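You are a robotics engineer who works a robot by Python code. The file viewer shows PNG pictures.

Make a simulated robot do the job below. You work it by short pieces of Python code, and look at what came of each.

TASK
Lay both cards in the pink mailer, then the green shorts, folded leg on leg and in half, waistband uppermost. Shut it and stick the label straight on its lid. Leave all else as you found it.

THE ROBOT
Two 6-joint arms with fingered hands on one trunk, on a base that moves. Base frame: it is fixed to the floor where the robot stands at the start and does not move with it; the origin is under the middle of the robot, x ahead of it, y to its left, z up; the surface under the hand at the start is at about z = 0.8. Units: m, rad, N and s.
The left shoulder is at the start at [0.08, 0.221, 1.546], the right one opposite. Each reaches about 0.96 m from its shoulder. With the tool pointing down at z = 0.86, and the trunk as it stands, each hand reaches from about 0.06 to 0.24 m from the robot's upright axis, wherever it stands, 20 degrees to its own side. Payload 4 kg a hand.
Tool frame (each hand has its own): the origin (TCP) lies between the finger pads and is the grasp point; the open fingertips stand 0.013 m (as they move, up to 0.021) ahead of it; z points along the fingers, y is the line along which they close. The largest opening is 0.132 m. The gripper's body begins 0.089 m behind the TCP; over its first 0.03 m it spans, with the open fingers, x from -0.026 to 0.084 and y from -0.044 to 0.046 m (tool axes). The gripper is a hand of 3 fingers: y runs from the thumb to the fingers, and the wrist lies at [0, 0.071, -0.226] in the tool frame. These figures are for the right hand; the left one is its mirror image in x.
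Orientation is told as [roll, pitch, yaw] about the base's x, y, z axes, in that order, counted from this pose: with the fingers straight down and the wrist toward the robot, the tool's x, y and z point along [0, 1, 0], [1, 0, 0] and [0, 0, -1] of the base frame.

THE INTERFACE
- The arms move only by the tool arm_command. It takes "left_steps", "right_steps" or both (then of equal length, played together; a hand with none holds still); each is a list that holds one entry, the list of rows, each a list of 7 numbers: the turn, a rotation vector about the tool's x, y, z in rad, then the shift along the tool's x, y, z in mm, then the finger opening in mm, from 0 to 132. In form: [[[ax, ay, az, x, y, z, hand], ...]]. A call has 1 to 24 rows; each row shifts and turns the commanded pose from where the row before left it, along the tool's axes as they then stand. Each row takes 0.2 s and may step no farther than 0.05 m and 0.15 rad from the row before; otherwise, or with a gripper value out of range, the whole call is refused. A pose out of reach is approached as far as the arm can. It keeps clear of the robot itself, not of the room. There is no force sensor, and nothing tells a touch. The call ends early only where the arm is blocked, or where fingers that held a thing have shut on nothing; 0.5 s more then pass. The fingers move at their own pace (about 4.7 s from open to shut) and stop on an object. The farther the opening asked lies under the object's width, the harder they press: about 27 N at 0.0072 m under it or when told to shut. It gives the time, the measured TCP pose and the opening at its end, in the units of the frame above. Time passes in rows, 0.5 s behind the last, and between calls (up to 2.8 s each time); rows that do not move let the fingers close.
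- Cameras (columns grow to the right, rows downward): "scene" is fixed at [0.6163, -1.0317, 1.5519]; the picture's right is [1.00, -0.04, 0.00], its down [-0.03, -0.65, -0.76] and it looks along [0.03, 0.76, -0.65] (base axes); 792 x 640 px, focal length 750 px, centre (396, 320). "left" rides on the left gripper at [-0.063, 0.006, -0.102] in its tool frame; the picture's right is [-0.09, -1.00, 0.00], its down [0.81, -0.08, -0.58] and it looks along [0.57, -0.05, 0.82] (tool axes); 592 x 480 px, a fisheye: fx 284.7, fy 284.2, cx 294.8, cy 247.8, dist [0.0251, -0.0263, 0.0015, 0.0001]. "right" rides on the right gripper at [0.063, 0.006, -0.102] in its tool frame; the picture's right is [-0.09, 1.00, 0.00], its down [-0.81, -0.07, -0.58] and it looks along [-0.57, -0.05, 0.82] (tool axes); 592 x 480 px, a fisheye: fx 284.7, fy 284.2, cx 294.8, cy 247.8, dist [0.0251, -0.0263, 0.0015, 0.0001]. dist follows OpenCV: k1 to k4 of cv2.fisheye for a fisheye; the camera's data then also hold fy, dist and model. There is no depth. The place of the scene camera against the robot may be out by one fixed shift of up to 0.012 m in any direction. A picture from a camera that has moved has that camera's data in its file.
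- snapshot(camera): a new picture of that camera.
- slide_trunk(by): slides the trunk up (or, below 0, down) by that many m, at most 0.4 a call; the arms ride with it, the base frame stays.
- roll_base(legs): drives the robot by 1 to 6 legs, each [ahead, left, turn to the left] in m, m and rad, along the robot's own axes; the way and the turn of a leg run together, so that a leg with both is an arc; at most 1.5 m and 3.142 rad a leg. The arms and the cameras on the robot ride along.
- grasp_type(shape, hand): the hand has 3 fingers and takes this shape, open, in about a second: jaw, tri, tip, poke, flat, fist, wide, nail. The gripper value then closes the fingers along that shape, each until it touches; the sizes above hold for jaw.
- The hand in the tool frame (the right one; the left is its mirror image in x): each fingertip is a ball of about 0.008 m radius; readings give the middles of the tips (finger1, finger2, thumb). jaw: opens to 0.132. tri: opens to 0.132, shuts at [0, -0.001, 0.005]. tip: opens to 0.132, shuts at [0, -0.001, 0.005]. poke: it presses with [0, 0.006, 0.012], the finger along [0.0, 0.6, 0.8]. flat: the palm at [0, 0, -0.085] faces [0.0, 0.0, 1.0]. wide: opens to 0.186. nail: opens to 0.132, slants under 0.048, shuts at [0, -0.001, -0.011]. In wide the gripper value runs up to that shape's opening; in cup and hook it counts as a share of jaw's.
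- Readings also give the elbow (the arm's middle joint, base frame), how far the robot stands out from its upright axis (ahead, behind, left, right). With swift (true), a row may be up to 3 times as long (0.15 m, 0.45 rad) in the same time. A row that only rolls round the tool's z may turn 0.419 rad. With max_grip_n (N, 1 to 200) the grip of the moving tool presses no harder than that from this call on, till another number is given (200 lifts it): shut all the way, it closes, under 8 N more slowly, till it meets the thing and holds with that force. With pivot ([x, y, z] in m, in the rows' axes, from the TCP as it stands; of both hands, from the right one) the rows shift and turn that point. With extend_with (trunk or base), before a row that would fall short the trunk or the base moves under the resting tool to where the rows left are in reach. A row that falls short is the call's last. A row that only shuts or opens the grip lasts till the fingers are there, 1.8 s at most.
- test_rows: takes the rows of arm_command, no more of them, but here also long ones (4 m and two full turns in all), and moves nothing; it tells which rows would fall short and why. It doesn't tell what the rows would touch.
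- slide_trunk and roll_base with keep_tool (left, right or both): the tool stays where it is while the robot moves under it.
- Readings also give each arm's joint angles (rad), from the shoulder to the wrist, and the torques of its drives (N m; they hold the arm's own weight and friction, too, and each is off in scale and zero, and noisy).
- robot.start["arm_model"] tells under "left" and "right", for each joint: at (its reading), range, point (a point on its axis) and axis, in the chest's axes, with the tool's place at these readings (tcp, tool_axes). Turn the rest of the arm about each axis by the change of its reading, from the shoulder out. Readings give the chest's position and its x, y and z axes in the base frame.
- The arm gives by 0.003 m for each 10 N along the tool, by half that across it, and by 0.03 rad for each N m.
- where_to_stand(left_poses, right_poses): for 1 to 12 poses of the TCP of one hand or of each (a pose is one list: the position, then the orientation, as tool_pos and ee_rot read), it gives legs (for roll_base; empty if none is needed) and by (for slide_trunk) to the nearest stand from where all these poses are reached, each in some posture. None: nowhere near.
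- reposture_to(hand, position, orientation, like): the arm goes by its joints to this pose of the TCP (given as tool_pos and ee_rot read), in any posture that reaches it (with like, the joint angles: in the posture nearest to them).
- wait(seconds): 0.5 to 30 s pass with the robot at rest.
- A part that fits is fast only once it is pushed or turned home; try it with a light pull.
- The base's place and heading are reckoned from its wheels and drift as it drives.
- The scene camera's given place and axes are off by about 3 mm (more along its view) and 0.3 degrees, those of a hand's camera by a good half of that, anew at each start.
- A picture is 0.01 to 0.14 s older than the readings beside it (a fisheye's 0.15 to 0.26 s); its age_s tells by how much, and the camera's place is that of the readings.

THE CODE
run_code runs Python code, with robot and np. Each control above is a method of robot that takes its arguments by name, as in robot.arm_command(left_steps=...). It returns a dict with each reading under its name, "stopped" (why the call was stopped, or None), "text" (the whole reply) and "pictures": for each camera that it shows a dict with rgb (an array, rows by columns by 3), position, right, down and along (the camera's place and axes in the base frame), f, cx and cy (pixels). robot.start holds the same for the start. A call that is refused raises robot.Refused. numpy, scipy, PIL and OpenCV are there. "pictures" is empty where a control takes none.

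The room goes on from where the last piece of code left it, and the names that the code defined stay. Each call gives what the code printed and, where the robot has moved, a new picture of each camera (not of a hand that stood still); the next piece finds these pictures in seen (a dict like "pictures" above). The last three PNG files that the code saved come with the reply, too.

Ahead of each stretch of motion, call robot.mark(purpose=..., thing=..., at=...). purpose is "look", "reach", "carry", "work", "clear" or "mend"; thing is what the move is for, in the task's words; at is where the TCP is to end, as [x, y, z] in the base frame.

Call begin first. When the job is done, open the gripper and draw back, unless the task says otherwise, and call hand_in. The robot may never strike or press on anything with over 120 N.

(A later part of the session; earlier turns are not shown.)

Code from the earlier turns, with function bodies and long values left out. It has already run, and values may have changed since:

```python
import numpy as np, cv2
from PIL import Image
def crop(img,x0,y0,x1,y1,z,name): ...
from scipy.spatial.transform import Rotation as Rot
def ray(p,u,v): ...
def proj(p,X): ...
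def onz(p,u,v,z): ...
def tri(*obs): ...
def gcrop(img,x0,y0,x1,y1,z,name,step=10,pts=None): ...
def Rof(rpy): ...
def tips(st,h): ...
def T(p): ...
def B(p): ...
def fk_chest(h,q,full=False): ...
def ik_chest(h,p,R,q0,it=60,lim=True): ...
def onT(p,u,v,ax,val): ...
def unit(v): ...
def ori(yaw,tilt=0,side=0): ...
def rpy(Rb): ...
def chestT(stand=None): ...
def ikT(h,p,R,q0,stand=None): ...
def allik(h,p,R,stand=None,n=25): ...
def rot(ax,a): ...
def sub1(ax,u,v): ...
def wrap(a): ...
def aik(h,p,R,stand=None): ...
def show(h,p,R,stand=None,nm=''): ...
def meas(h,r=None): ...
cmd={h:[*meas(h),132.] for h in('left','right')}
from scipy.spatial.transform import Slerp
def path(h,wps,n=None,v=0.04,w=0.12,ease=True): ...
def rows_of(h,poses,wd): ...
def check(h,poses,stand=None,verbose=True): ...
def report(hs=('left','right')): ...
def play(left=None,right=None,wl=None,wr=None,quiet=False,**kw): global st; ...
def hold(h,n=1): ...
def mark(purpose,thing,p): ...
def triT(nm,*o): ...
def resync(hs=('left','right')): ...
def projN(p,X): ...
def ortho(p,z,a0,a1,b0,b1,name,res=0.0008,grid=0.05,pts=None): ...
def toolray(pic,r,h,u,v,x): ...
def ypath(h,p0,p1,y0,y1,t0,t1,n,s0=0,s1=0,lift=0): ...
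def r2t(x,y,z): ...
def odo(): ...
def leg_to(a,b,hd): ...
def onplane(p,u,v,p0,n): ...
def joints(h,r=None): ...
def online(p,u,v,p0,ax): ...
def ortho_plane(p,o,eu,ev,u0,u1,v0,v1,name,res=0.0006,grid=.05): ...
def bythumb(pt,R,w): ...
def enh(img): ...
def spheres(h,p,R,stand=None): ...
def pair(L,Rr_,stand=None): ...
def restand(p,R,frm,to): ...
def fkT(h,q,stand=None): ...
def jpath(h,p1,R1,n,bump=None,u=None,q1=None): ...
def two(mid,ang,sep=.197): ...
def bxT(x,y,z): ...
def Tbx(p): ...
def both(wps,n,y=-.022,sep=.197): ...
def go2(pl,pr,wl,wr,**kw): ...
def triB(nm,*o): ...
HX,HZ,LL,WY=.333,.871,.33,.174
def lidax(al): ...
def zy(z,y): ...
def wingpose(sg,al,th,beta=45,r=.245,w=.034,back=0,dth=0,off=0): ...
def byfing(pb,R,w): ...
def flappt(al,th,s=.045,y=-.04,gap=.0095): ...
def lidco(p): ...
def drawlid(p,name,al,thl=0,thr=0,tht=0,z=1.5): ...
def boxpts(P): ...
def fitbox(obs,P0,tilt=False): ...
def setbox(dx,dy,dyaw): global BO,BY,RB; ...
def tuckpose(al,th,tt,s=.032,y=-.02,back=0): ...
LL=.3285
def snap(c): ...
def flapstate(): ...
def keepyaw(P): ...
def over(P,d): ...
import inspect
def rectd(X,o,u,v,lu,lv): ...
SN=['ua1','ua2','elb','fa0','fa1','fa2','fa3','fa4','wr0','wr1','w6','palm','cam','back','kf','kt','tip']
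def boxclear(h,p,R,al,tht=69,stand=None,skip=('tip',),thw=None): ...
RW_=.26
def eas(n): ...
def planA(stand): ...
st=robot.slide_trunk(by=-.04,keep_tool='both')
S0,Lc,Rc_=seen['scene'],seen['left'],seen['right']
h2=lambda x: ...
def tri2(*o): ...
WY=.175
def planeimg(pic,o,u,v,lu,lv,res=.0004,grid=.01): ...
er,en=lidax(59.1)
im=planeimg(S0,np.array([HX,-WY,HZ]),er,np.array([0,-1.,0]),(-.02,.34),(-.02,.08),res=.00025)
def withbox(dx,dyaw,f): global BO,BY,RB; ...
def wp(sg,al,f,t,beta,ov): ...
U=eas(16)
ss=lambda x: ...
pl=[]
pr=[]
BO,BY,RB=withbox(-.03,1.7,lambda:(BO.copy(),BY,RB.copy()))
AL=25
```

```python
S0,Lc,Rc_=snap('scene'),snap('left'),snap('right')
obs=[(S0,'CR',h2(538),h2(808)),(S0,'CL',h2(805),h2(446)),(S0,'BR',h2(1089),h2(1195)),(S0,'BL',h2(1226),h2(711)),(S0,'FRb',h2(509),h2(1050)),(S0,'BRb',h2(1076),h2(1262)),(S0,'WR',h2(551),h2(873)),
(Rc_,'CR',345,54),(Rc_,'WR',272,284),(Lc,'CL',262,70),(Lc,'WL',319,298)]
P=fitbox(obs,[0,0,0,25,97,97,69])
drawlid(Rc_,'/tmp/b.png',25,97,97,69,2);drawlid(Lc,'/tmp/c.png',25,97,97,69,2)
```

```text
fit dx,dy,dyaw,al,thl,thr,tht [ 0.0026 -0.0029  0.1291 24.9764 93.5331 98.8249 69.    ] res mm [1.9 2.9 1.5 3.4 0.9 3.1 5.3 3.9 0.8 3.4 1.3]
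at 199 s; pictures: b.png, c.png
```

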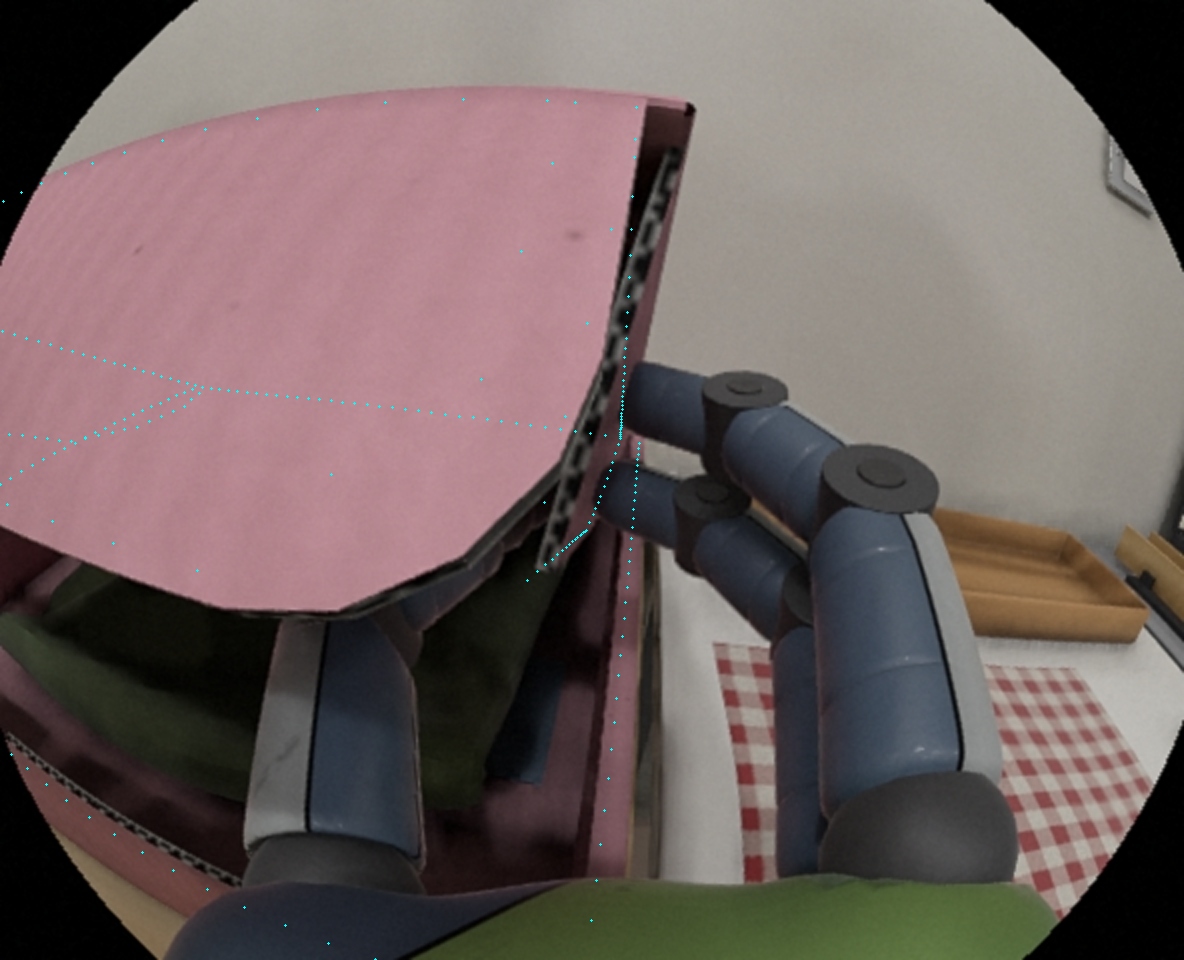

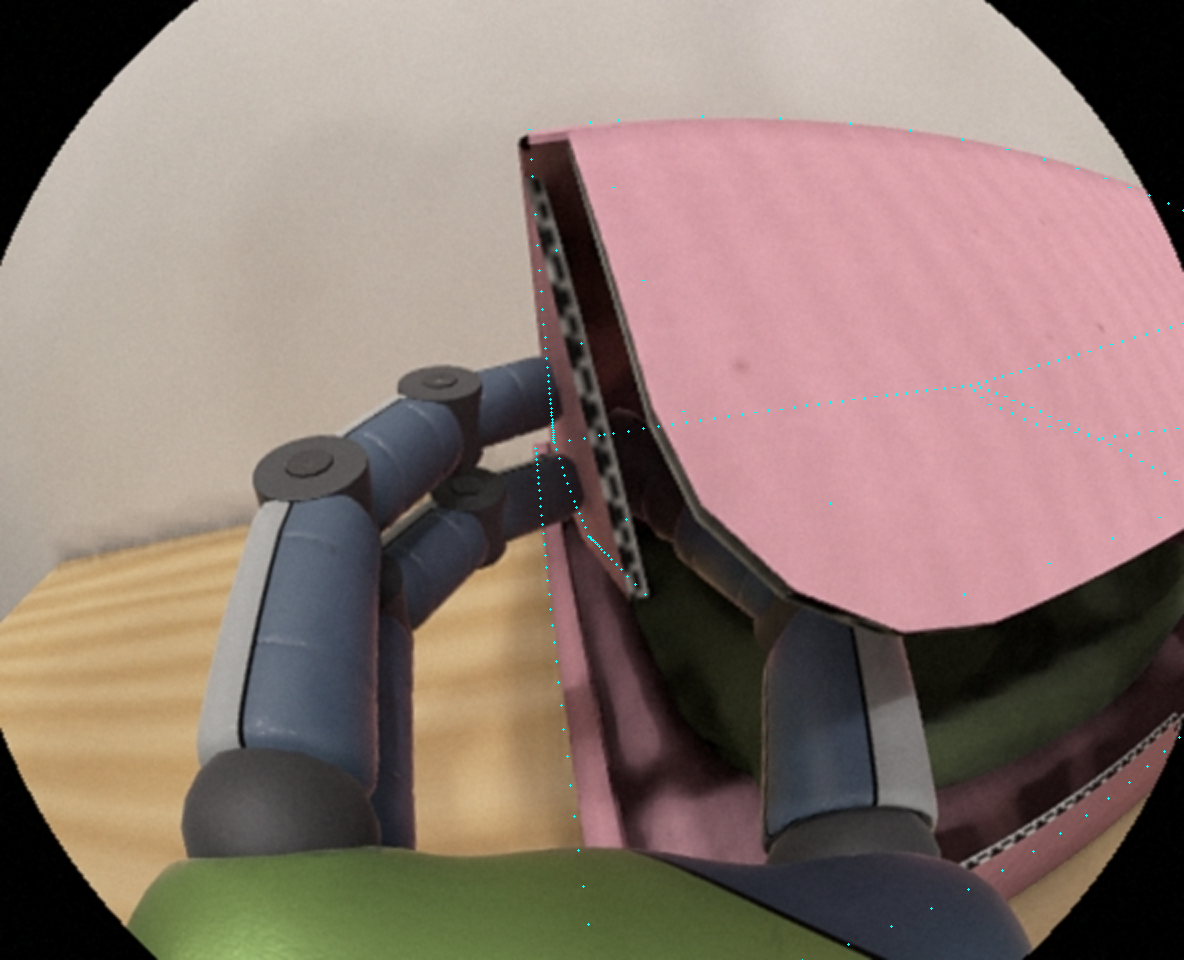

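```python
setbox(.0026,-.002,.13)
def balls(w,h):
    return np.array([[.012,w/2000+.008,.005],[-.012,w/2000+.008,.005],[0,-(w/2000+.009),.004]])
def presspose(h,al,r,y,Rb,w,pen=0):
    """Rb: tool axes in box frame. deepest fingertip ball touches the lid top at (r,y)"""
    er,en=lidax(al);bl=balls(w,h)@Rb.T;i=(bl@en).argmax()
    return bxT(*(np.array([HX,y,HZ])+er*r-en*(.0095-pen)-bl[i])),RB@Rb
er,en=lidax(25)
pL,RL=cmd['left'][:2];dback=RB@(er*np.cos(np.radians(36))+en*np.sin(np.radians(36)));ey_=RB[:,1]
RbL=zy(np.array([.55,-.32,-.77]),np.array([.35,1,-.1]))
Pp=presspose('left',25,.165,.075,RbL,14)
show('left',*Pp,None,'press');print(boxclear('left',*Pp,25));print(balls(14,'left')@RbL.T@en)
for al in(11,5,0):
    Q=presspose('left',al,.165,.075,RbL,14);show('left',*Q,None,'press%d'%al);print(boxclear('left',*Q,al,tht=95))
A0=pL+ey_*.0083;sl=Slerp([0,1],Rot.from_matrix([RL,Pp[1]]))
sv=[x.copy() if hasattr(x,'copy') else x for x in cmd['left']];cmd['left'][0]=A0
wps=[(A0+dback*.058,RL),(A0+dback*.075+ey_*.03,RL),(A0+dback*.07+ey_*.078+[0,0,.02],sl(.08).as_matrix()),(bxT(.055,.245,1.04),sl(.5).as_matrix()),(bxT(.125,.15,1.035),sl(.9).as_matrix()),(Pp[0]-RB@en*.02-[.008,0,0],Pp[1]),Pp]
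pl2=path('left',wps,v=.028,w=.11);cmd['left']=sv
check('left',pl2)
for i,Pq in enumerate(pl2):
    c=boxclear('left',*Pq,25,thw=(89,89));c2=boxclear('left',*Pq,25,thw=(89,89),skip=[n for n in SN if n!='tip'])
    print(i,Tbx(Pq[0]).round(3),{k:c[k] for k in('lid','tuck','w1','box','blk')},'tip',[c2[k][0] for k in('lid','tuck','w1')])
```

```text
press l q [-0.1   0.39  1.14  1.01 -1.16  0.96] m 0.84 D 0.646 elb [0.41 0.19 1.18] wr [0.74 0.11 1.13]
{'lid': (0.021, 'kf'), 'tuck': (0.037, 'back'), 'box': (0.103, 'kf'), 'blk': (0.233, 'back'), 'tab': (0.172, 'kf'), 'wall': (0.258, 'cam')}
[ 0.0125 -0.0088  0.0024]
press11 l q [-0.11  0.37  1.06  1.05 -1.11  0.87] m 0.90 D 0.658 elb [0.4  0.19 1.18] wr [0.73 0.11 1.09]
{'lid': (0.028, 'kf'), 'tuck': (0.068, 'back'), 'box': (0.065, 'kf'), 'blk': (0.199, 'back'), 'tab': (0.134, 'kf'), 'wall': (0.273, 'cam')}
press5 l q [-0.11  0.38  1.    1.07 -1.08  0.82] m 0.93 D 0.666 elb [0.4  0.19 1.18] wr [0.72 0.11 1.07]
{'lid': (0.03, 'kf'), 'tuck': (0.081, 'back'), 'box': (0.048, 'kf'), 'blk': (0.186, 'back'), 'tab': (0.117, 'kf'), 'wall': (0.276, 'cam')}
press0 l q [-0.11  0.39  0.93  1.1  -1.05  0.77] m 0.90 D 0.675 elb [0.41 0.19 1.18] wr [0.72 0.11 1.06]
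{'lid': (0.032, 'kf'), 'tuck': (0.093, 'back'), 'box': (0.034, 'kf'), 'blk': (0.178, 'back'), 'tab': (0.103, 'kf'), 'wall': (0.278, 'cam')}
left n 21 min margin 0.63 maxD 0.647 min elbow z 1.13 max dq 0.28 j6 range -1.37 -0.85 end [-0.1   0.39  1.14  1.01 -1.16  0.96]
0 [0.064 0.177 0.947] {'lid': (0.053, 'kf'), 'tuck': (0.023, 'kt'), 'w1': (0.015, 'kt'), 'box': (0.032, 'palm'), 'blk': (0.052, 'palm')} tip [0.025, 0.046, -0.019]
1 [0.042 0.177 0.943] {'lid': (0.064, 'kf'), 'tuck': (0.023, 'kt'), 'w1': (0.026, 'kf'), 'box': (0.038, 'kt'), 'blk': (0.041, 'palm')} tip [0.038, 0.034, -0.019]
2 [0.019 0.177 0.938] {'lid': (0.079, 'kf'), 'tuck': (0.034, 'kt'), 'w1': (0.041, 'kf'), 'box': (0.042, 'kt'), 'blk': (0.035, 'palm')} tip [0.051, 0.022, -0.007]
3 [0.004 0.199 0.935] {'lid': (0.101, 'kf'), 'tuck': (0.046, 'kt'), 'w1': (0.059, 'kt'), 'box': (0.05, 'kt'), 'blk': (0.052, 'palm')} tip [0.064, 0.029, 0.014]
4 [0.003 0.229 0.94 ] {'lid': (0.103, 'kt'), 'tuck': (0.053, 'kt'), 'w1': (0.062, 'kt'), 'box': (0.056, 'kt'), 'blk': (0.083, 'palm')} tip [0.074, 0.052, 0.038]
5 [0.007 0.254 0.953] {'lid': (0.1, 'kt'), 'tuck': (0.06, 'kt'), 'w1': (0.068, 'kt'), 'box': (0.075, 'kt'), 'blk': (0.114, 'kt')} tip [0.081, 0.072, 0.06]
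6 [0.012 0.255 0.971] {'lid': (0.086, 'kt'), 'tuck': (0.054, 'kt'), 'w1': (0.066, 'kt'), 'box': (0.092, 'kt'), 'blk': (0.13, 'kt')} tip [0.072, 0.071, 0.061]
7 [0.021 0.253 0.995] {'lid': (0.07, 'kt'), 'tuck': (0.054, 'kt'), 'w1': (0.068, 'kt'), 'box': (0.116, 'kt'), 'blk': (0.154, 'kt')} tip [0.061, 0.068, 0.06]
8 [0.033 0.251 1.019] {'lid': (0.06, 'kt'), 'tuck': (0.061, 'kt'), 'w1': (0.069, 'kt'), 'box': (0.142, 'kt'), 'blk': (0.181, 'kt')} tip [0.056, 0.066, 0.059]
9 [0.047 0.248 1.036] {'lid': (0.057, 'kt'), 'tuck': (0.064, 'kt'), 'w1': (0.067, 'kt'), 'box': (0.163, 'kt'), 'blk': (0.204, 'kt')} tip [0.058, 0.067, 0.059]
10 [0.06  0.242 1.04 ] {'lid': (0.053, 'kt'), 'tuck': (0.059, 'kt'), 'w1': (0.062, 'kt'), 'box': (0.171, 'kt'), 'blk': (0.217, 'kt')} tip [0.057, 0.067, 0.057]
11 [0.075 0.226 1.039] {'lid': (0.042, 'kt'), 'tuck': (0.048, 'kt'), 'w1': (0.051, 'kt'), 'box': (0.174, 'kt'), 'blk': (0.223, 'back')} tip [0.047, 0.059, 0.047]
12 [0.092 0.201 1.038] {'lid': (0.038, 'kt'), 'tuck': (0.04, 'kt'), 'w1': (0.043, 'kt'), 'box': (0.178, 'kt'), 'blk': (0.227, 'back')} tip [0.036, 0.053, 0.036]
13 [0.11  0.173 1.037] {'lid': (0.046, 'kt'), 'tuck': (0.046, 'kt'), 'w1': (0.051, 'kt'), 'box': (0.176, 'kf'), 'blk': (0.234, 'back')} tip [0.036, 0.06, 0.036]
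14 [0.126 0.149 1.035] {'lid': (0.057, 'kt'), 'tuck': (0.058, 'kt'), 'w1': (0.06, 'kf'), 'box': (0.173, 'kf'), 'blk': (0.244, 'back')} tip [0.041, 0.074, 0.046]
15 [0.143 0.125 1.03 ] {'lid': (0.06, 'kf'), 'tuck': (0.061, 'back'), 'w1': (0.06, 'kf'), 'box': (0.168, 'kf'), 'blk': (0.247, 'back')} tip [0.044, 0.09, 0.061]
16 [0.162 0.098 1.02 ] {'lid': (0.057, 'back'), 'tuck': (0.057, 'back'), 'w1': (0.065, 'kf'), 'box': (0.159, 'kf'), 'blk': (0.25, 'back')} tip [0.042, 0.107, 0.079]
17 [0.178 0.075 1.006] {'lid': (0.053, 'back'), 'tuck': (0.054, 'back'), 'w1': (0.069, 'back'), 'box': (0.145, 'kf'), 'blk': (0.252, 'back')} tip [0.037, 0.123, 0.094]
18 [0.188 0.062 0.989] {'lid': (0.044, 'kf'), 'tuck': (0.05, 'back'), 'w1': (0.07, 'kf'), 'box': (0.129, 'kf'), 'blk': (0.249, 'back')} tip [0.025, 0.134, 0.102]
19 [0.189 0.06  0.973] {'lid': (0.031, 'kf'), 'tuck': (0.043, 'back'), 'w1': (0.062, 'kf'), 'box': (0.113, 'kf'), 'blk': (0.241, 'back')} tip [0.012, 0.138, 0.099]
20 [0.188 0.06  0.963] {'lid': (0.021, 'kf'), 'tuck': (0.037, 'back'), 'w1': (0.056, 'kf'), 'box': (0.103, 'kf'), 'blk': (0.233, 'back')} tip [0.002, 0.14, 0.097]
at 199 s; pictures: none, as the robot has not moved
```

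```python
pR,RR=cmd['right'][:2];A0r=pR-ey_*.0083
RC=ori(BY,-55);WC=60
def thumbat(x,y,z,R=None,w=None):
    R=RC if R is None else R;w=WC if w is None else w
    return bythumb(bxT(x,y,z),R,w)
Ps=thumbat(-.043,-.035,.928);show('right',*Ps,None,'standby')
slr=Slerp([0,1],Rot.from_matrix([RR,RC]))
sv=[x.copy() if hasattr(x,'copy') else x for x in cmd['right']];cmd['right'][0]=A0r
wps=[(A0r+dback*.058,RR),(A0r+dback*.105-ey_*.004+[0,0,.008],slr(.08).as_matrix()),(bxT(-.055,-.14,.965),slr(.5).as_matrix()),(bxT(-.045,-.065,.968),slr(.88).as_matrix()),Ps]
pr2=path('right',wps,v=.028,w=.125);cmd['right']=sv
Pp=presspose('left',25,.165,.075,RbL,14,.001);pl2[-1]=Pp
ez3=[.4,.85,1]
PLs=[(pL+ey_*.0083*u,RL) for u in ez3]+[(A0,RL)]+pl2
PRs=[(pR-ey_*.0083*u,RR) for u in ez3]+[(A0r,RR)]*(len(pl2)+3)+pr2
WLs=[0,6,14,14]+[14]*len(pl2);WRs=[0]*(3+len(pl2))+[8,14,14]+[14]*5+list(np.linspace(14,WC,len(pr2)-4)[1:])
k0=3+len(pl2)+3+5
ALs=[25]*k0+list(25-9*eas(9));ALs+=[16]*(len(PRs)-len(ALs))
PLs+=[Pp]*(k0-len(PLs));PLs+=[presspose('left',a,.165,.075,RbL,14,.001+.001*min(1,(25-a)/3)) for a in ALs[k0:]];WLs+=[14]*(len(PLs)-len(WLs))
print(len(PLs),len(PRs),len(WLs),len(WRs));check('left',PLs);check('right',PRs)
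for i in range(k0-6,len(PRs)):
    Pq=PRs[i];c=boxclear('right',*Pq,ALs[i],thw=(89,89));bl=np.array([Tbx(Pq[0]+Pq[1]@b) for b in balls(WRs[i],'right')])
    e1,e2=lidax(ALs[i]);td=e1*np.cos(np.radians(69))+e2*np.sin(np.radians(69))
    dt=rectd(bl,np.array([HX,0,HZ])+e1*LL,td,np.array([0,1.,0]),(0,.064),(-.168,.168)).min()-.0095
    print(i,round(ALs[i],1),round(WRs[i]),Tbx(Pq[0]).round(3),{k:c[k] for k in('tuck','w-1','box','blk')},'ball-tuck %.3f'%dt,'pair %.3f'%pair(PLs[i],Pq)[0],aik('right',*Pq)[0][0][0][4:].round(2))
```

```text
standby r q [-0.41 -0.18  1.9  -0.07 -1.47  0.29] m 0.54 D 0.479 elb [ 0.15 -0.22  1.14] wr [ 0.48 -0.12  1.15]
44 44 44 44
left n 44 min margin 0.63 maxD 0.653 min elbow z 1.13 max dq 0.28 j6 range -1.37 -0.84 end [-0.11  0.37  1.09  1.03 -1.13  0.91]
right n 44 min margin 0.54 maxD 0.689 min elbow z 1.13 max dq 0.17 j6 range -1.47 -1.22 end [-0.41 -0.18  1.9  -0.07 -1.47  0.29]
26 25 14 [ 0.075 -0.173  0.949] {'tuck': (0.015, 'palm'), 'w-1': (0.013, 'kf'), 'box': (0.023, 'back'), 'blk': (0.176, 'palm')} ball-tuck 0.055 pair 0.196 [ 1.75 -1.29 -0.9 ]
27 25 14 [ 0.066 -0.173  0.947] {'tuck': (0.022, 'palm'), 'w-1': (0.014, 'kf'), 'box': (0.03, 'palm'), 'blk': (0.173, 'palm')} ball-tuck 0.051 pair 0.199 [ 1.75 -1.3  -0.9 ]
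28 25 14 [ 0.046 -0.173  0.942] {'tuck': (0.024, 'kt'), 'w-1': (0.021, 'kf'), 'box': (0.037, 'kt'), 'blk': (0.168, 'palm')} ball-tuck 0.041 pair 0.208 [ 1.73 -1.32 -0.9 ]
29 25 14 [ 0.019 -0.173  0.938] {'tuck': (0.035, 'kt'), 'w-1': (0.039, 'kf'), 'box': (0.043, 'kt'), 'blk': (0.164, 'kt')} ball-tuck 0.026 pair 0.221 [ 1.71 -1.35 -0.89]
30 25 14 [-0.012 -0.176  0.938] {'tuck': (0.053, 'kf'), 'w-1': (0.066, 'kf'), 'box': (0.063, 'kt'), 'blk': (0.157, 'kt')} ball-tuck 0.012 pair 0.240 [ 1.6  -1.38 -0.85]
31 25 14 [-0.03  -0.177  0.938] {'tuck': (0.065, 'kf'), 'w-1': (0.082, 'kf'), 'box': (0.079, 'kt'), 'blk': (0.157, 'kt')} ball-tuck 0.016 pair 0.252 [ 1.5  -1.39 -0.81]
32 24.6 18 [-0.039 -0.174  0.941] {'tuck': (0.066, 'kf'), 'w-1': (0.087, 'kf'), 'box': (0.089, 'kt'), 'blk': (0.157, 'kt')} ball-tuck 0.017 pair 0.254 [ 1.37 -1.37 -0.75]
33 23.6 22 [-0.046 -0.168  0.948] {'tuck': (0.065, 'kf'), 'w-1': (0.091, 'kf'), 'box': (0.099, 'kt'), 'blk': (0.156, 'kt')} ball-tuck 0.019 pair 0.251 [ 1.24 -1.34 -0.68]
34 22.4 26 [-0.051 -0.159  0.956] {'tuck': (0.066, 'kf'), 'w-1': (0.096, 'kf'), 'box': (0.109, 'kt'), 'blk': (0.153, 'kt')} ball-tuck 0.021 pair 0.245 [ 1.12 -1.31 -0.6 ]
35 21.1 29 [-0.054 -0.149  0.962] {'tuck': (0.07, 'kf'), 'w-1': (0.102, 'kf'), 'box': (0.116, 'kt'), 'blk': (0.15, 'kt')} ball-tuck 0.028 pair 0.238 [ 0.99 -1.28 -0.52]
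36 19.9 33 [-0.055 -0.139  0.965] {'tuck': (0.076, 'kf'), 'w-1': (0.104, 'kf'), 'box': (0.12, 'kt'), 'blk': (0.146, 'kt')} ball-tuck 0.033 pair 0.230 [ 0.85 -1.25 -0.43]
37 18.6 37 [-0.054 -0.127  0.966] {'tuck': (0.081, 'kf'), 'w-1': (0.105, 'kf'), 'box': (0.122, 'kt'), 'blk': (0.139, 'kt')} ball-tuck 0.035 pair 0.220 [ 0.7  -1.23 -0.32]
38 17.4 41 [-0.053 -0.112  0.967] {'tuck': (0.082, 'kt'), 'w-1': (0.108, 'kf'), 'box': (0.123, 'kt'), 'blk': (0.13, 'kt')} ball-tuck 0.037 pair 0.208 [ 0.54 -1.22 -0.19]
39 16.4 45 [-0.051 -0.095  0.968] {'tuck': (0.083, 'kt'), 'w-1': (0.115, 'kf'), 'box': (0.123, 'kt'), 'blk': (0.119, 'kt')} ball-tuck 0.039 pair 0.194 [ 0.37 -1.24 -0.05]
40 16.0 48 [-0.047 -0.076  0.968] {'tuck': (0.082, 'kt'), 'w-1': (0.124, 'kf'), 'box': (0.123, 'kt'), 'blk': (0.11, 'kt')} ball-tuck 0.038 pair 0.179 [ 0.21 -1.29  0.09]
41 16 52 [-0.042 -0.058  0.967] {'tuck': (0.078, 'kf'), 'w-1': (0.135, 'kf'), 'box': (0.12, 'kt'), 'blk': (0.1, 'kt')} ball-tuck 0.034 pair 0.162 [ 0.06 -1.37  0.2 ]
42 16 56 [-0.03  -0.042  0.964] {'tuck': (0.066, 'kf'), 'w-1': (0.142, 'kf'), 'box': (0.111, 'kt'), 'blk': (0.092, 'kt')} ball-tuck 0.024 pair 0.145 [-0.03 -1.44  0.27]
43 16 60 [-0.024 -0.035  0.962] {'tuck': (0.06, 'kf'), 'w-1': (0.145, 'kf'), 'box': (0.106, 'kt'), 'blk': (0.089, 'kt')} ball-tuck 0.018 pair 0.134 [-0.07 -1.47  0.29]
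at 199 s; pictures: none, as the robot has not moved
```

```python
for L_ in(PLs,PRs,WLs,WRs): del L_[3]
WLs[:3]=[5,11,14];WRs[23:26]=[0,10,14]
mark('reach','top of the mailer lid',Pp[0])
ok=go2(PLs[:24],PRs[:24],WLs[:24],WRs[:24],max_grip_n=15)
Image.fromarray(np.asarray(st['pictures']['scene']['rgb']).astype(np.uint8)).save('/tmp/a.png') if 'scene' in st['pictures'] else None
if ok:
    mark('reach','tuck flap of the mailer lid',Ps[0])
    ok=go2(PLs[24:],PRs[24:],WLs[24:],WRs[24:],max_grip_n=15);AL=16
    drawlid(snap('scene'),'/tmp/b.png',AL,89,89,69,2);drawlid(snap('right'),'/tmp/c.png',AL,89,89,69,2)
```

```text
left n 24 min margin 0.63 maxD 0.651 min elbow z 1.13 max dq 0.28 j6 range -1.37 -0.84 end [-0.1   0.39  1.13  1.01 -1.16  0.96]
right n 24 min margin 0.71 maxD 0.689 min elbow z 1.15 max dq 0.01 j6 range -1.29 -1.28 end [ 0.3   0.17  0.81  1.75 -1.29 -0.9 ]
clear 0.196
left p [ 0.8378 -0.023   0.9617] err [-1.   0.3 -0. ] roterr [ 0.002 -0.005  0.006] w 0.013 q [-0.1   0.38  1.17  1.01 -1.17  0.96] tq [0.74, 16.85, 1.18, 9.44, 0.52, 0.26, -0.1]
right p [ 0.7262 -0.2563  0.9487] err [ 0.7  0.5 -0.8] roterr [-0.003 -0.001  0.006] w 0.0026 q [ 0.3   0.16  0.83  1.76 -1.29 -0.89] tq [-0.89, 12.05, 1.04, 4.52, 0.73, -0.59, -0.13]
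t 205.0 stopped None chest [0.133 0.021 1.511]
left n 19 min margin 0.84 maxD 0.652 min elbow z 1.18 max dq 0.01 j6 range -1.16 -1.13 end [-0.11  0.37  1.09  1.03 -1.13  0.91]
right n 19 min margin 0.54 maxD 0.689 min elbow z 1.13 max dq 0.17 j6 range -1.47 -1.22 end [-0.41 -0.18  1.9  -0.07 -1.47  0.29]
clear 0.134
left p [ 0.8283 -0.0228  0.9384] err [0.1 0.5 1.4] roterr [ 0.002 -0.007  0.006] w 0.0135 q [-0.11  0.36  1.12  1.03 -1.13  0.91] tq [0.15, 14.63, 1.18, 7.58, 0.33, -0.03, 0.11]
right p [ 0.6276 -0.1172  0.9613] err [ 1.   0.9 -0.9] roterr [-0.    -0.005  0.005] w 0.0593 q [-0.42 -0.18  1.91 -0.08 -1.47  0.3 ] tq [-0.63, 7.12, 0.5, 6.37, 0.08, 0.38, 0.05]
t 210.6 stopped None chest [0.133 0.022 1.511]
at 211 s; pictures: scene, right, left, b.png, c.png
```

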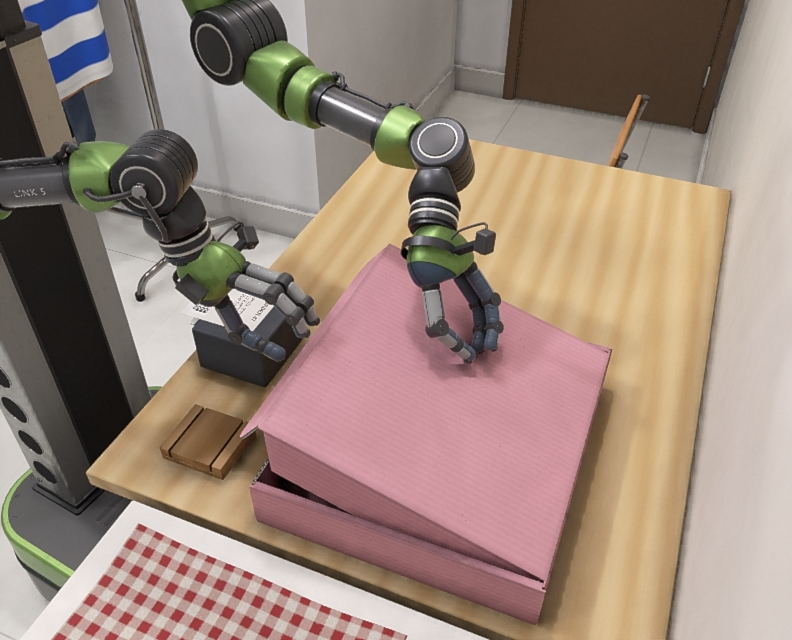

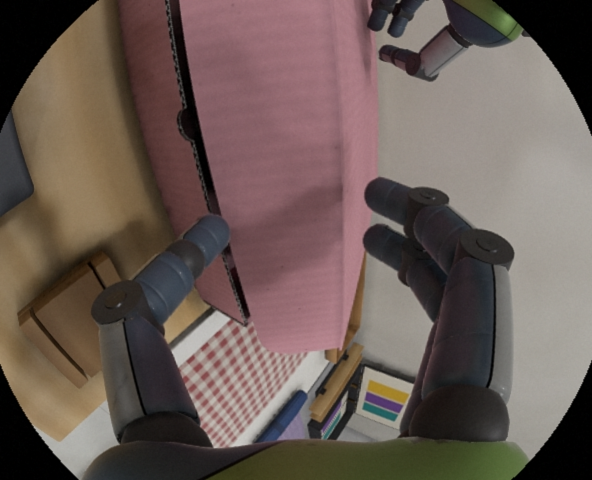

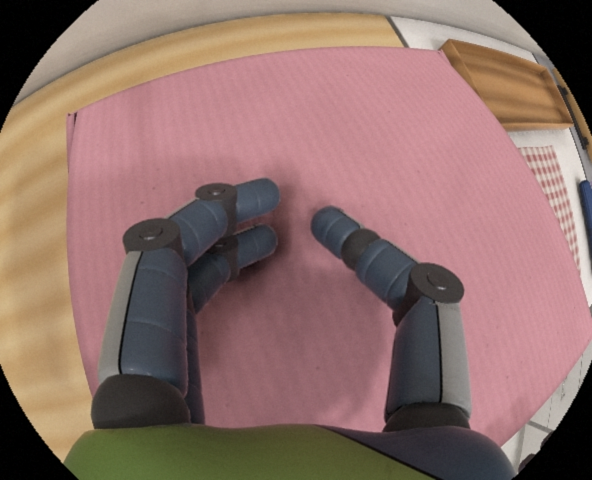

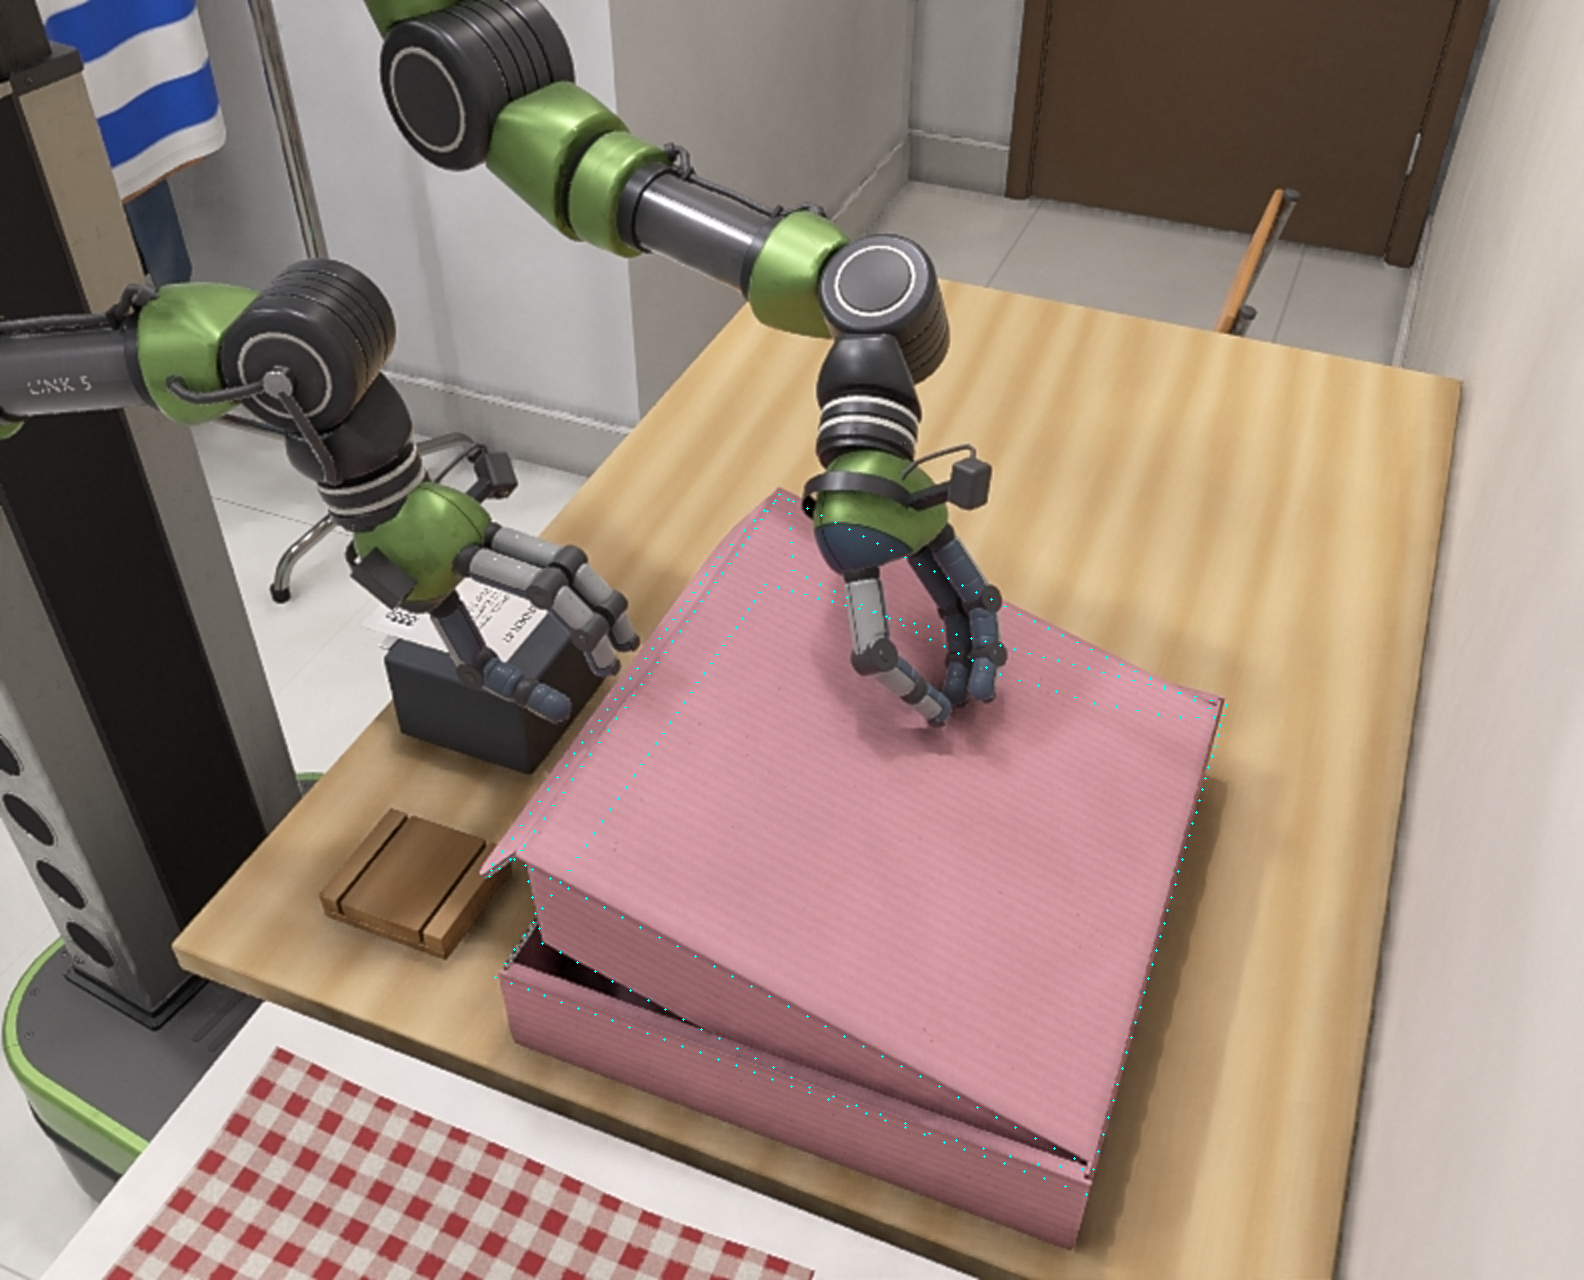

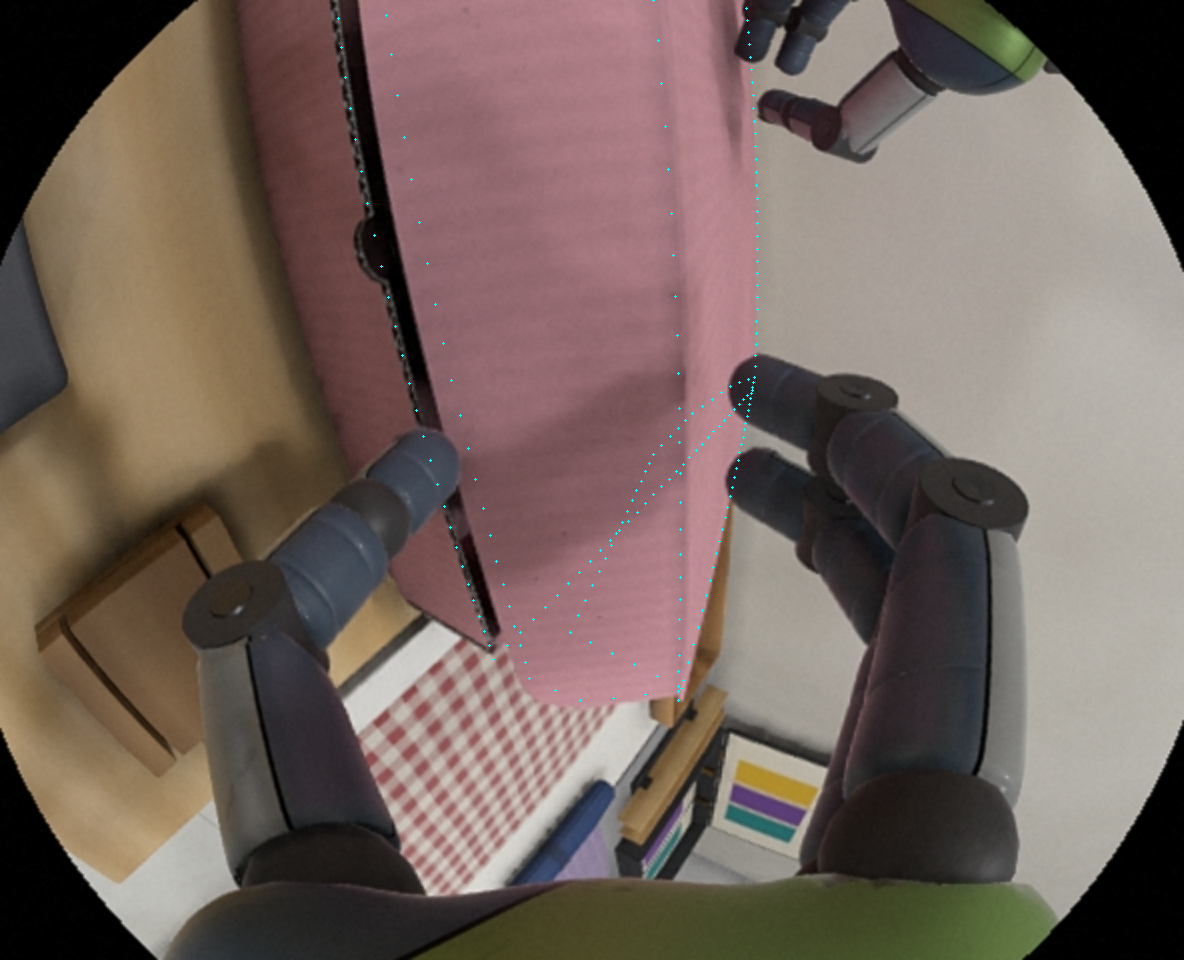

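```python
S0,Lc,Rc_=snap('scene'),snap('left'),snap('right')
obs=[(S0,'CR',h2(519),h2(856)),(S0,'CL',h2(780),h2(490)),(S0,'BR',h2(1090),h2(1180)),(S0,'BL',h2(1224),h2(699)),(S0,'FRb',h2(513),h2(1038)),(S0,'BRb',h2(1074),h2(1248)),(S0,'FR',h2(500),h2(972)),
(Rc_,'FR',h2(492),h2(651)),(Rc_,'FRb',h2(412),h2(604)),(Lc,'BL',67,115),(Lc,'BR',441,51)]
P=fitbox(obs,[0,0,0,16,89,89,69]);setbox(*P[:3]);AL=P[3];print(BO,BY,AL)
def xzline(pic,u,v):
    o,d=ray(pic,u,v);o2=Tbx(T(o));d2=Tbx(T(o+d))-o2;return o2[[0,2]],unit(d2[[0,2]]),o2,d2
def isect(Ls):
    A=np.zeros((2,2));b=np.zeros(2)
    for o,d,*_ in Ls: M=np.eye(2)-np.outer(d,d);A+=M;b+=M@o
    return np.linalg.solve(A,b)
def edge_u(pic,v,u0,u1,sign):
    g=np.asarray(pic['rgb']).astype(float)[v-1:v+2,u0:u1,0].mean(0);d=np.diff(g)*sign;i=d.argmax();w=np.clip(d[max(0,i-1):i+2],0,None);return u0+(np.arange(max(0,i-1),max(0,i-1)+len(w))*w).sum()/w.sum()+.5
tipR=[(edge_u(Rc_,v,a,b,1),v) for v,a,b in[(20,176,192),(60,182,198),(100,190,204),(160,202,216),(190,209,224)]];print(tipR)
LR=[xzline(Rc_,u,v) for u,v in tipR];print([np.degrees(np.arctan2(l[1][1],l[1][0])).round(2) for l in LR],LR[0][0])
gcrop(S0['rgb'],230,230,410,500,5,'/tmp/a.png',20)
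er,en=lidax(AL);c=(np.array([HX,0,HZ])+er*LL)[[0,2]];print('crease',c)
for th in(66,69,72,75):
    d=(er*np.cos(np.radians(th))+en*np.sin(np.radians(th)))[[0,2]];o,e=LR[2][:2];s=np.linalg.solve(np.c_[d,-e],o-c);print(th,'len',s[0].round(4),(c+d*s[0]).round(4))
# front wall top edge in the right camera
for u,v in[(170,20),(176,70),(196,150),(205,190),(232,275)]:
    o,d,o3,d3=xzline(Rc_,u,v);print('wall x at z=.869',(o[0]+d[0]*(.869-o[1])/d[1]).round(4))
```

```text
fit dx,dy,dyaw,al,thl,thr,tht [-0.0015  0.0048  0.6362 15.9068 89.     89.     69.    ] res mm [1.2 1.2 0.9 2.2 3.8 1.4 0.5 0.8 5.2 1.1 3.1]
[ 0.6491 -0.0784  0.    ] 0.4935113895290364 15.906757787390406
[(np.float64(181.125), 20), (np.float64(187.23374613003097), 60), (np.float64(194.46581196581195), 100), (np.float64(207.28328173374612), 160), (np.float64(214.59446254071662), 190)]
[np.float64(-54.34), np.float64(-54.37), np.float64(-54.43), np.float64(-54.5), np.float64(-54.52)] [-0.1014  1.0249]
crease [0.0171 0.961 ]
66 len 0.0612 [-0.0222  0.9141]
69 len 0.0621 [-0.0202  0.9114]
72 len 0.0632 [-0.0182  0.9086]
75 len 0.0646 [-0.0161  0.9056]
wall x at z=.869 0.0024
wall x at z=.869 0.0008
wall x at z=.869 0.0028
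wall x at z=.869 0.0018
wall x at z=.869 0.0036
at 211 s; pictures: a.png
```

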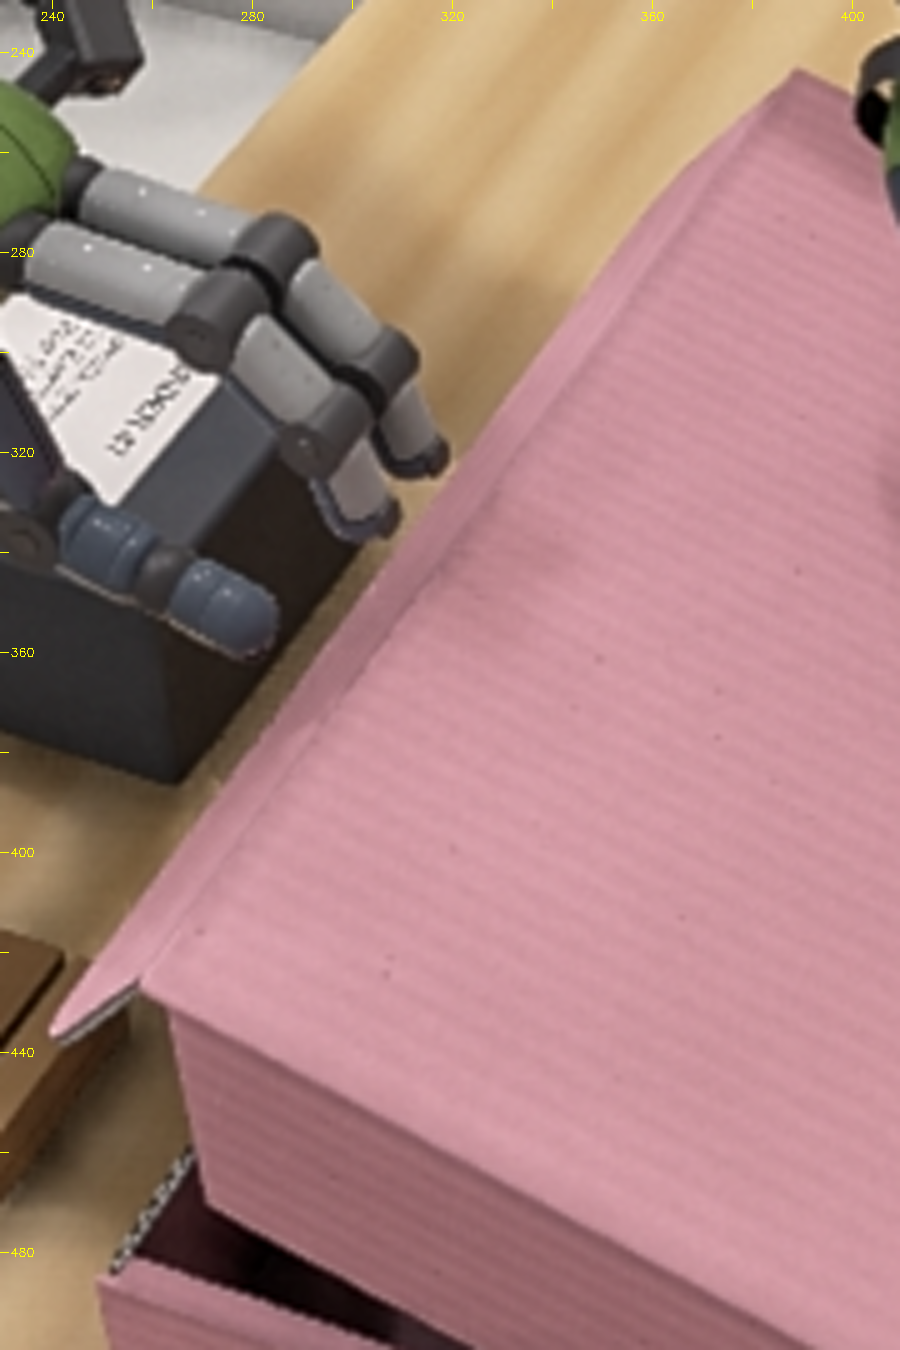

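```python
RC=ori(BY,-55)
pB=Tbx(cmd['left'][0]+cmd['left'][1]@balls(14,'left')[0]);er,en=lidax(AL);dd=pB-[HX,0,HZ];rL,yL=dd@er,pB[1];print('left ball r,y,pen',rL,yL,dd@en+.0095)
RbL2=RB.T@cmd['left'][1]
seq=[(15.9,55,.043),(15.7,64,.043),(15.3,72,.043),(14.8,80,.043),(14.3,88,.043),(13.8,95,.043),(13.2,100,.043),(12.5,103,.043),(11.6,104,.042),(10.5,104,.041),(9.4,104,.038),(8.3,104,.033),(7.5,104,.030),(7.2,104,.029)]
pr=[thumbat(*flappt(a,t,s,-.035)) for a,t,s in seq];pl=[presspose('left',a,rL,yL,RbL2,14,.002) for a,t,s in seq]
print([flappt(a,t,s,-.035)[[0,2]].round(3) for a,t,s in seq]);print((pl[0][0]-cmd['left'][0]).round(4),(pr[0][0]-cmd['right'][0]).round(4))
print(boxclear('right',*pr[-1],7.2,tht=104))
mark('work','tuck flap of the mailer lid',pr[-1][0])
ok=go2(pl,pr,[14]*len(pl),[WC]*len(pr));AL=7.2
drawlid(snap('scene'),'/tmp/b.png',AL,89,89,104,2);drawlid(snap('right'),'/tmp/c.png',AL,89,89,104,2)
```

```text
left ball r,y,pen 0.1627895183056596 0.06824522602015777 0.0011050782124418738
[array([-0.022,  0.941]), array([-0.019,  0.934]), array([-0.015,  0.927]), array([-0.011,  0.92 ]), array([-0.007,  0.914]), array([-0.002,  0.908]), array([0.001, 0.904]), array([0.003, 0.899]), array([0.003, 0.895]), array([0.003, 0.889]), array([0.002, 0.886]), array([0.002, 0.885]), array([0.001, 0.883]), array([0.001, 0.882])]
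[-0.0003 -0.     -0.0009] [0.0196 0.0047 0.0132]
{'lid': (0.028, 'kt'), 'tuck': (0.028, 'kt'), 'box': (0.043, 'kt'), 'blk': (0.071, 'kt'), 'tab': (0.097, 'kt'), 'wall': (0.441, 'kf')}
left n 14 min margin 0.88 maxD 0.664 min elbow z 1.18 max dq 0.01 j6 range -1.12 -1.08 end [-0.11  0.37  1.02  1.06 -1.08  0.84]
right n 14 min margin 0.50 maxD 0.541 min elbow z 1.13 max dq 0.03 j6 range -1.51 -1.34 end [-0.38 -0.07  1.66 -0.07 -1.34  0.26]
clear 0.1
left p [ 0.8255 -0.0205  0.9231] err [ 3.6  2.9 11. ] roterr [-0.007 -0.014  0.014] w 0.0143 q [-0.11  0.36  1.07  1.04 -1.1   0.85] tq [-3.47, 1.22, 1.24, -1.23, -0.67, -2.08, 1.43]
right p [ 0.6694 -0.1117  0.9161] err [-0.2  1.5 -0.4] roterr [0.002 0.002 0.   ] w 0.059 q [-0.39 -0.07  1.66 -0.07 -1.34  0.26] tq [-0.98, 10.11, 1.02, 6.02, -0.03, 0.66, 0.02]
t 213.8 stopped None chest [0.13  0.023 1.511]
at 214 s; pictures: scene, right, left, b.png, c.png
```

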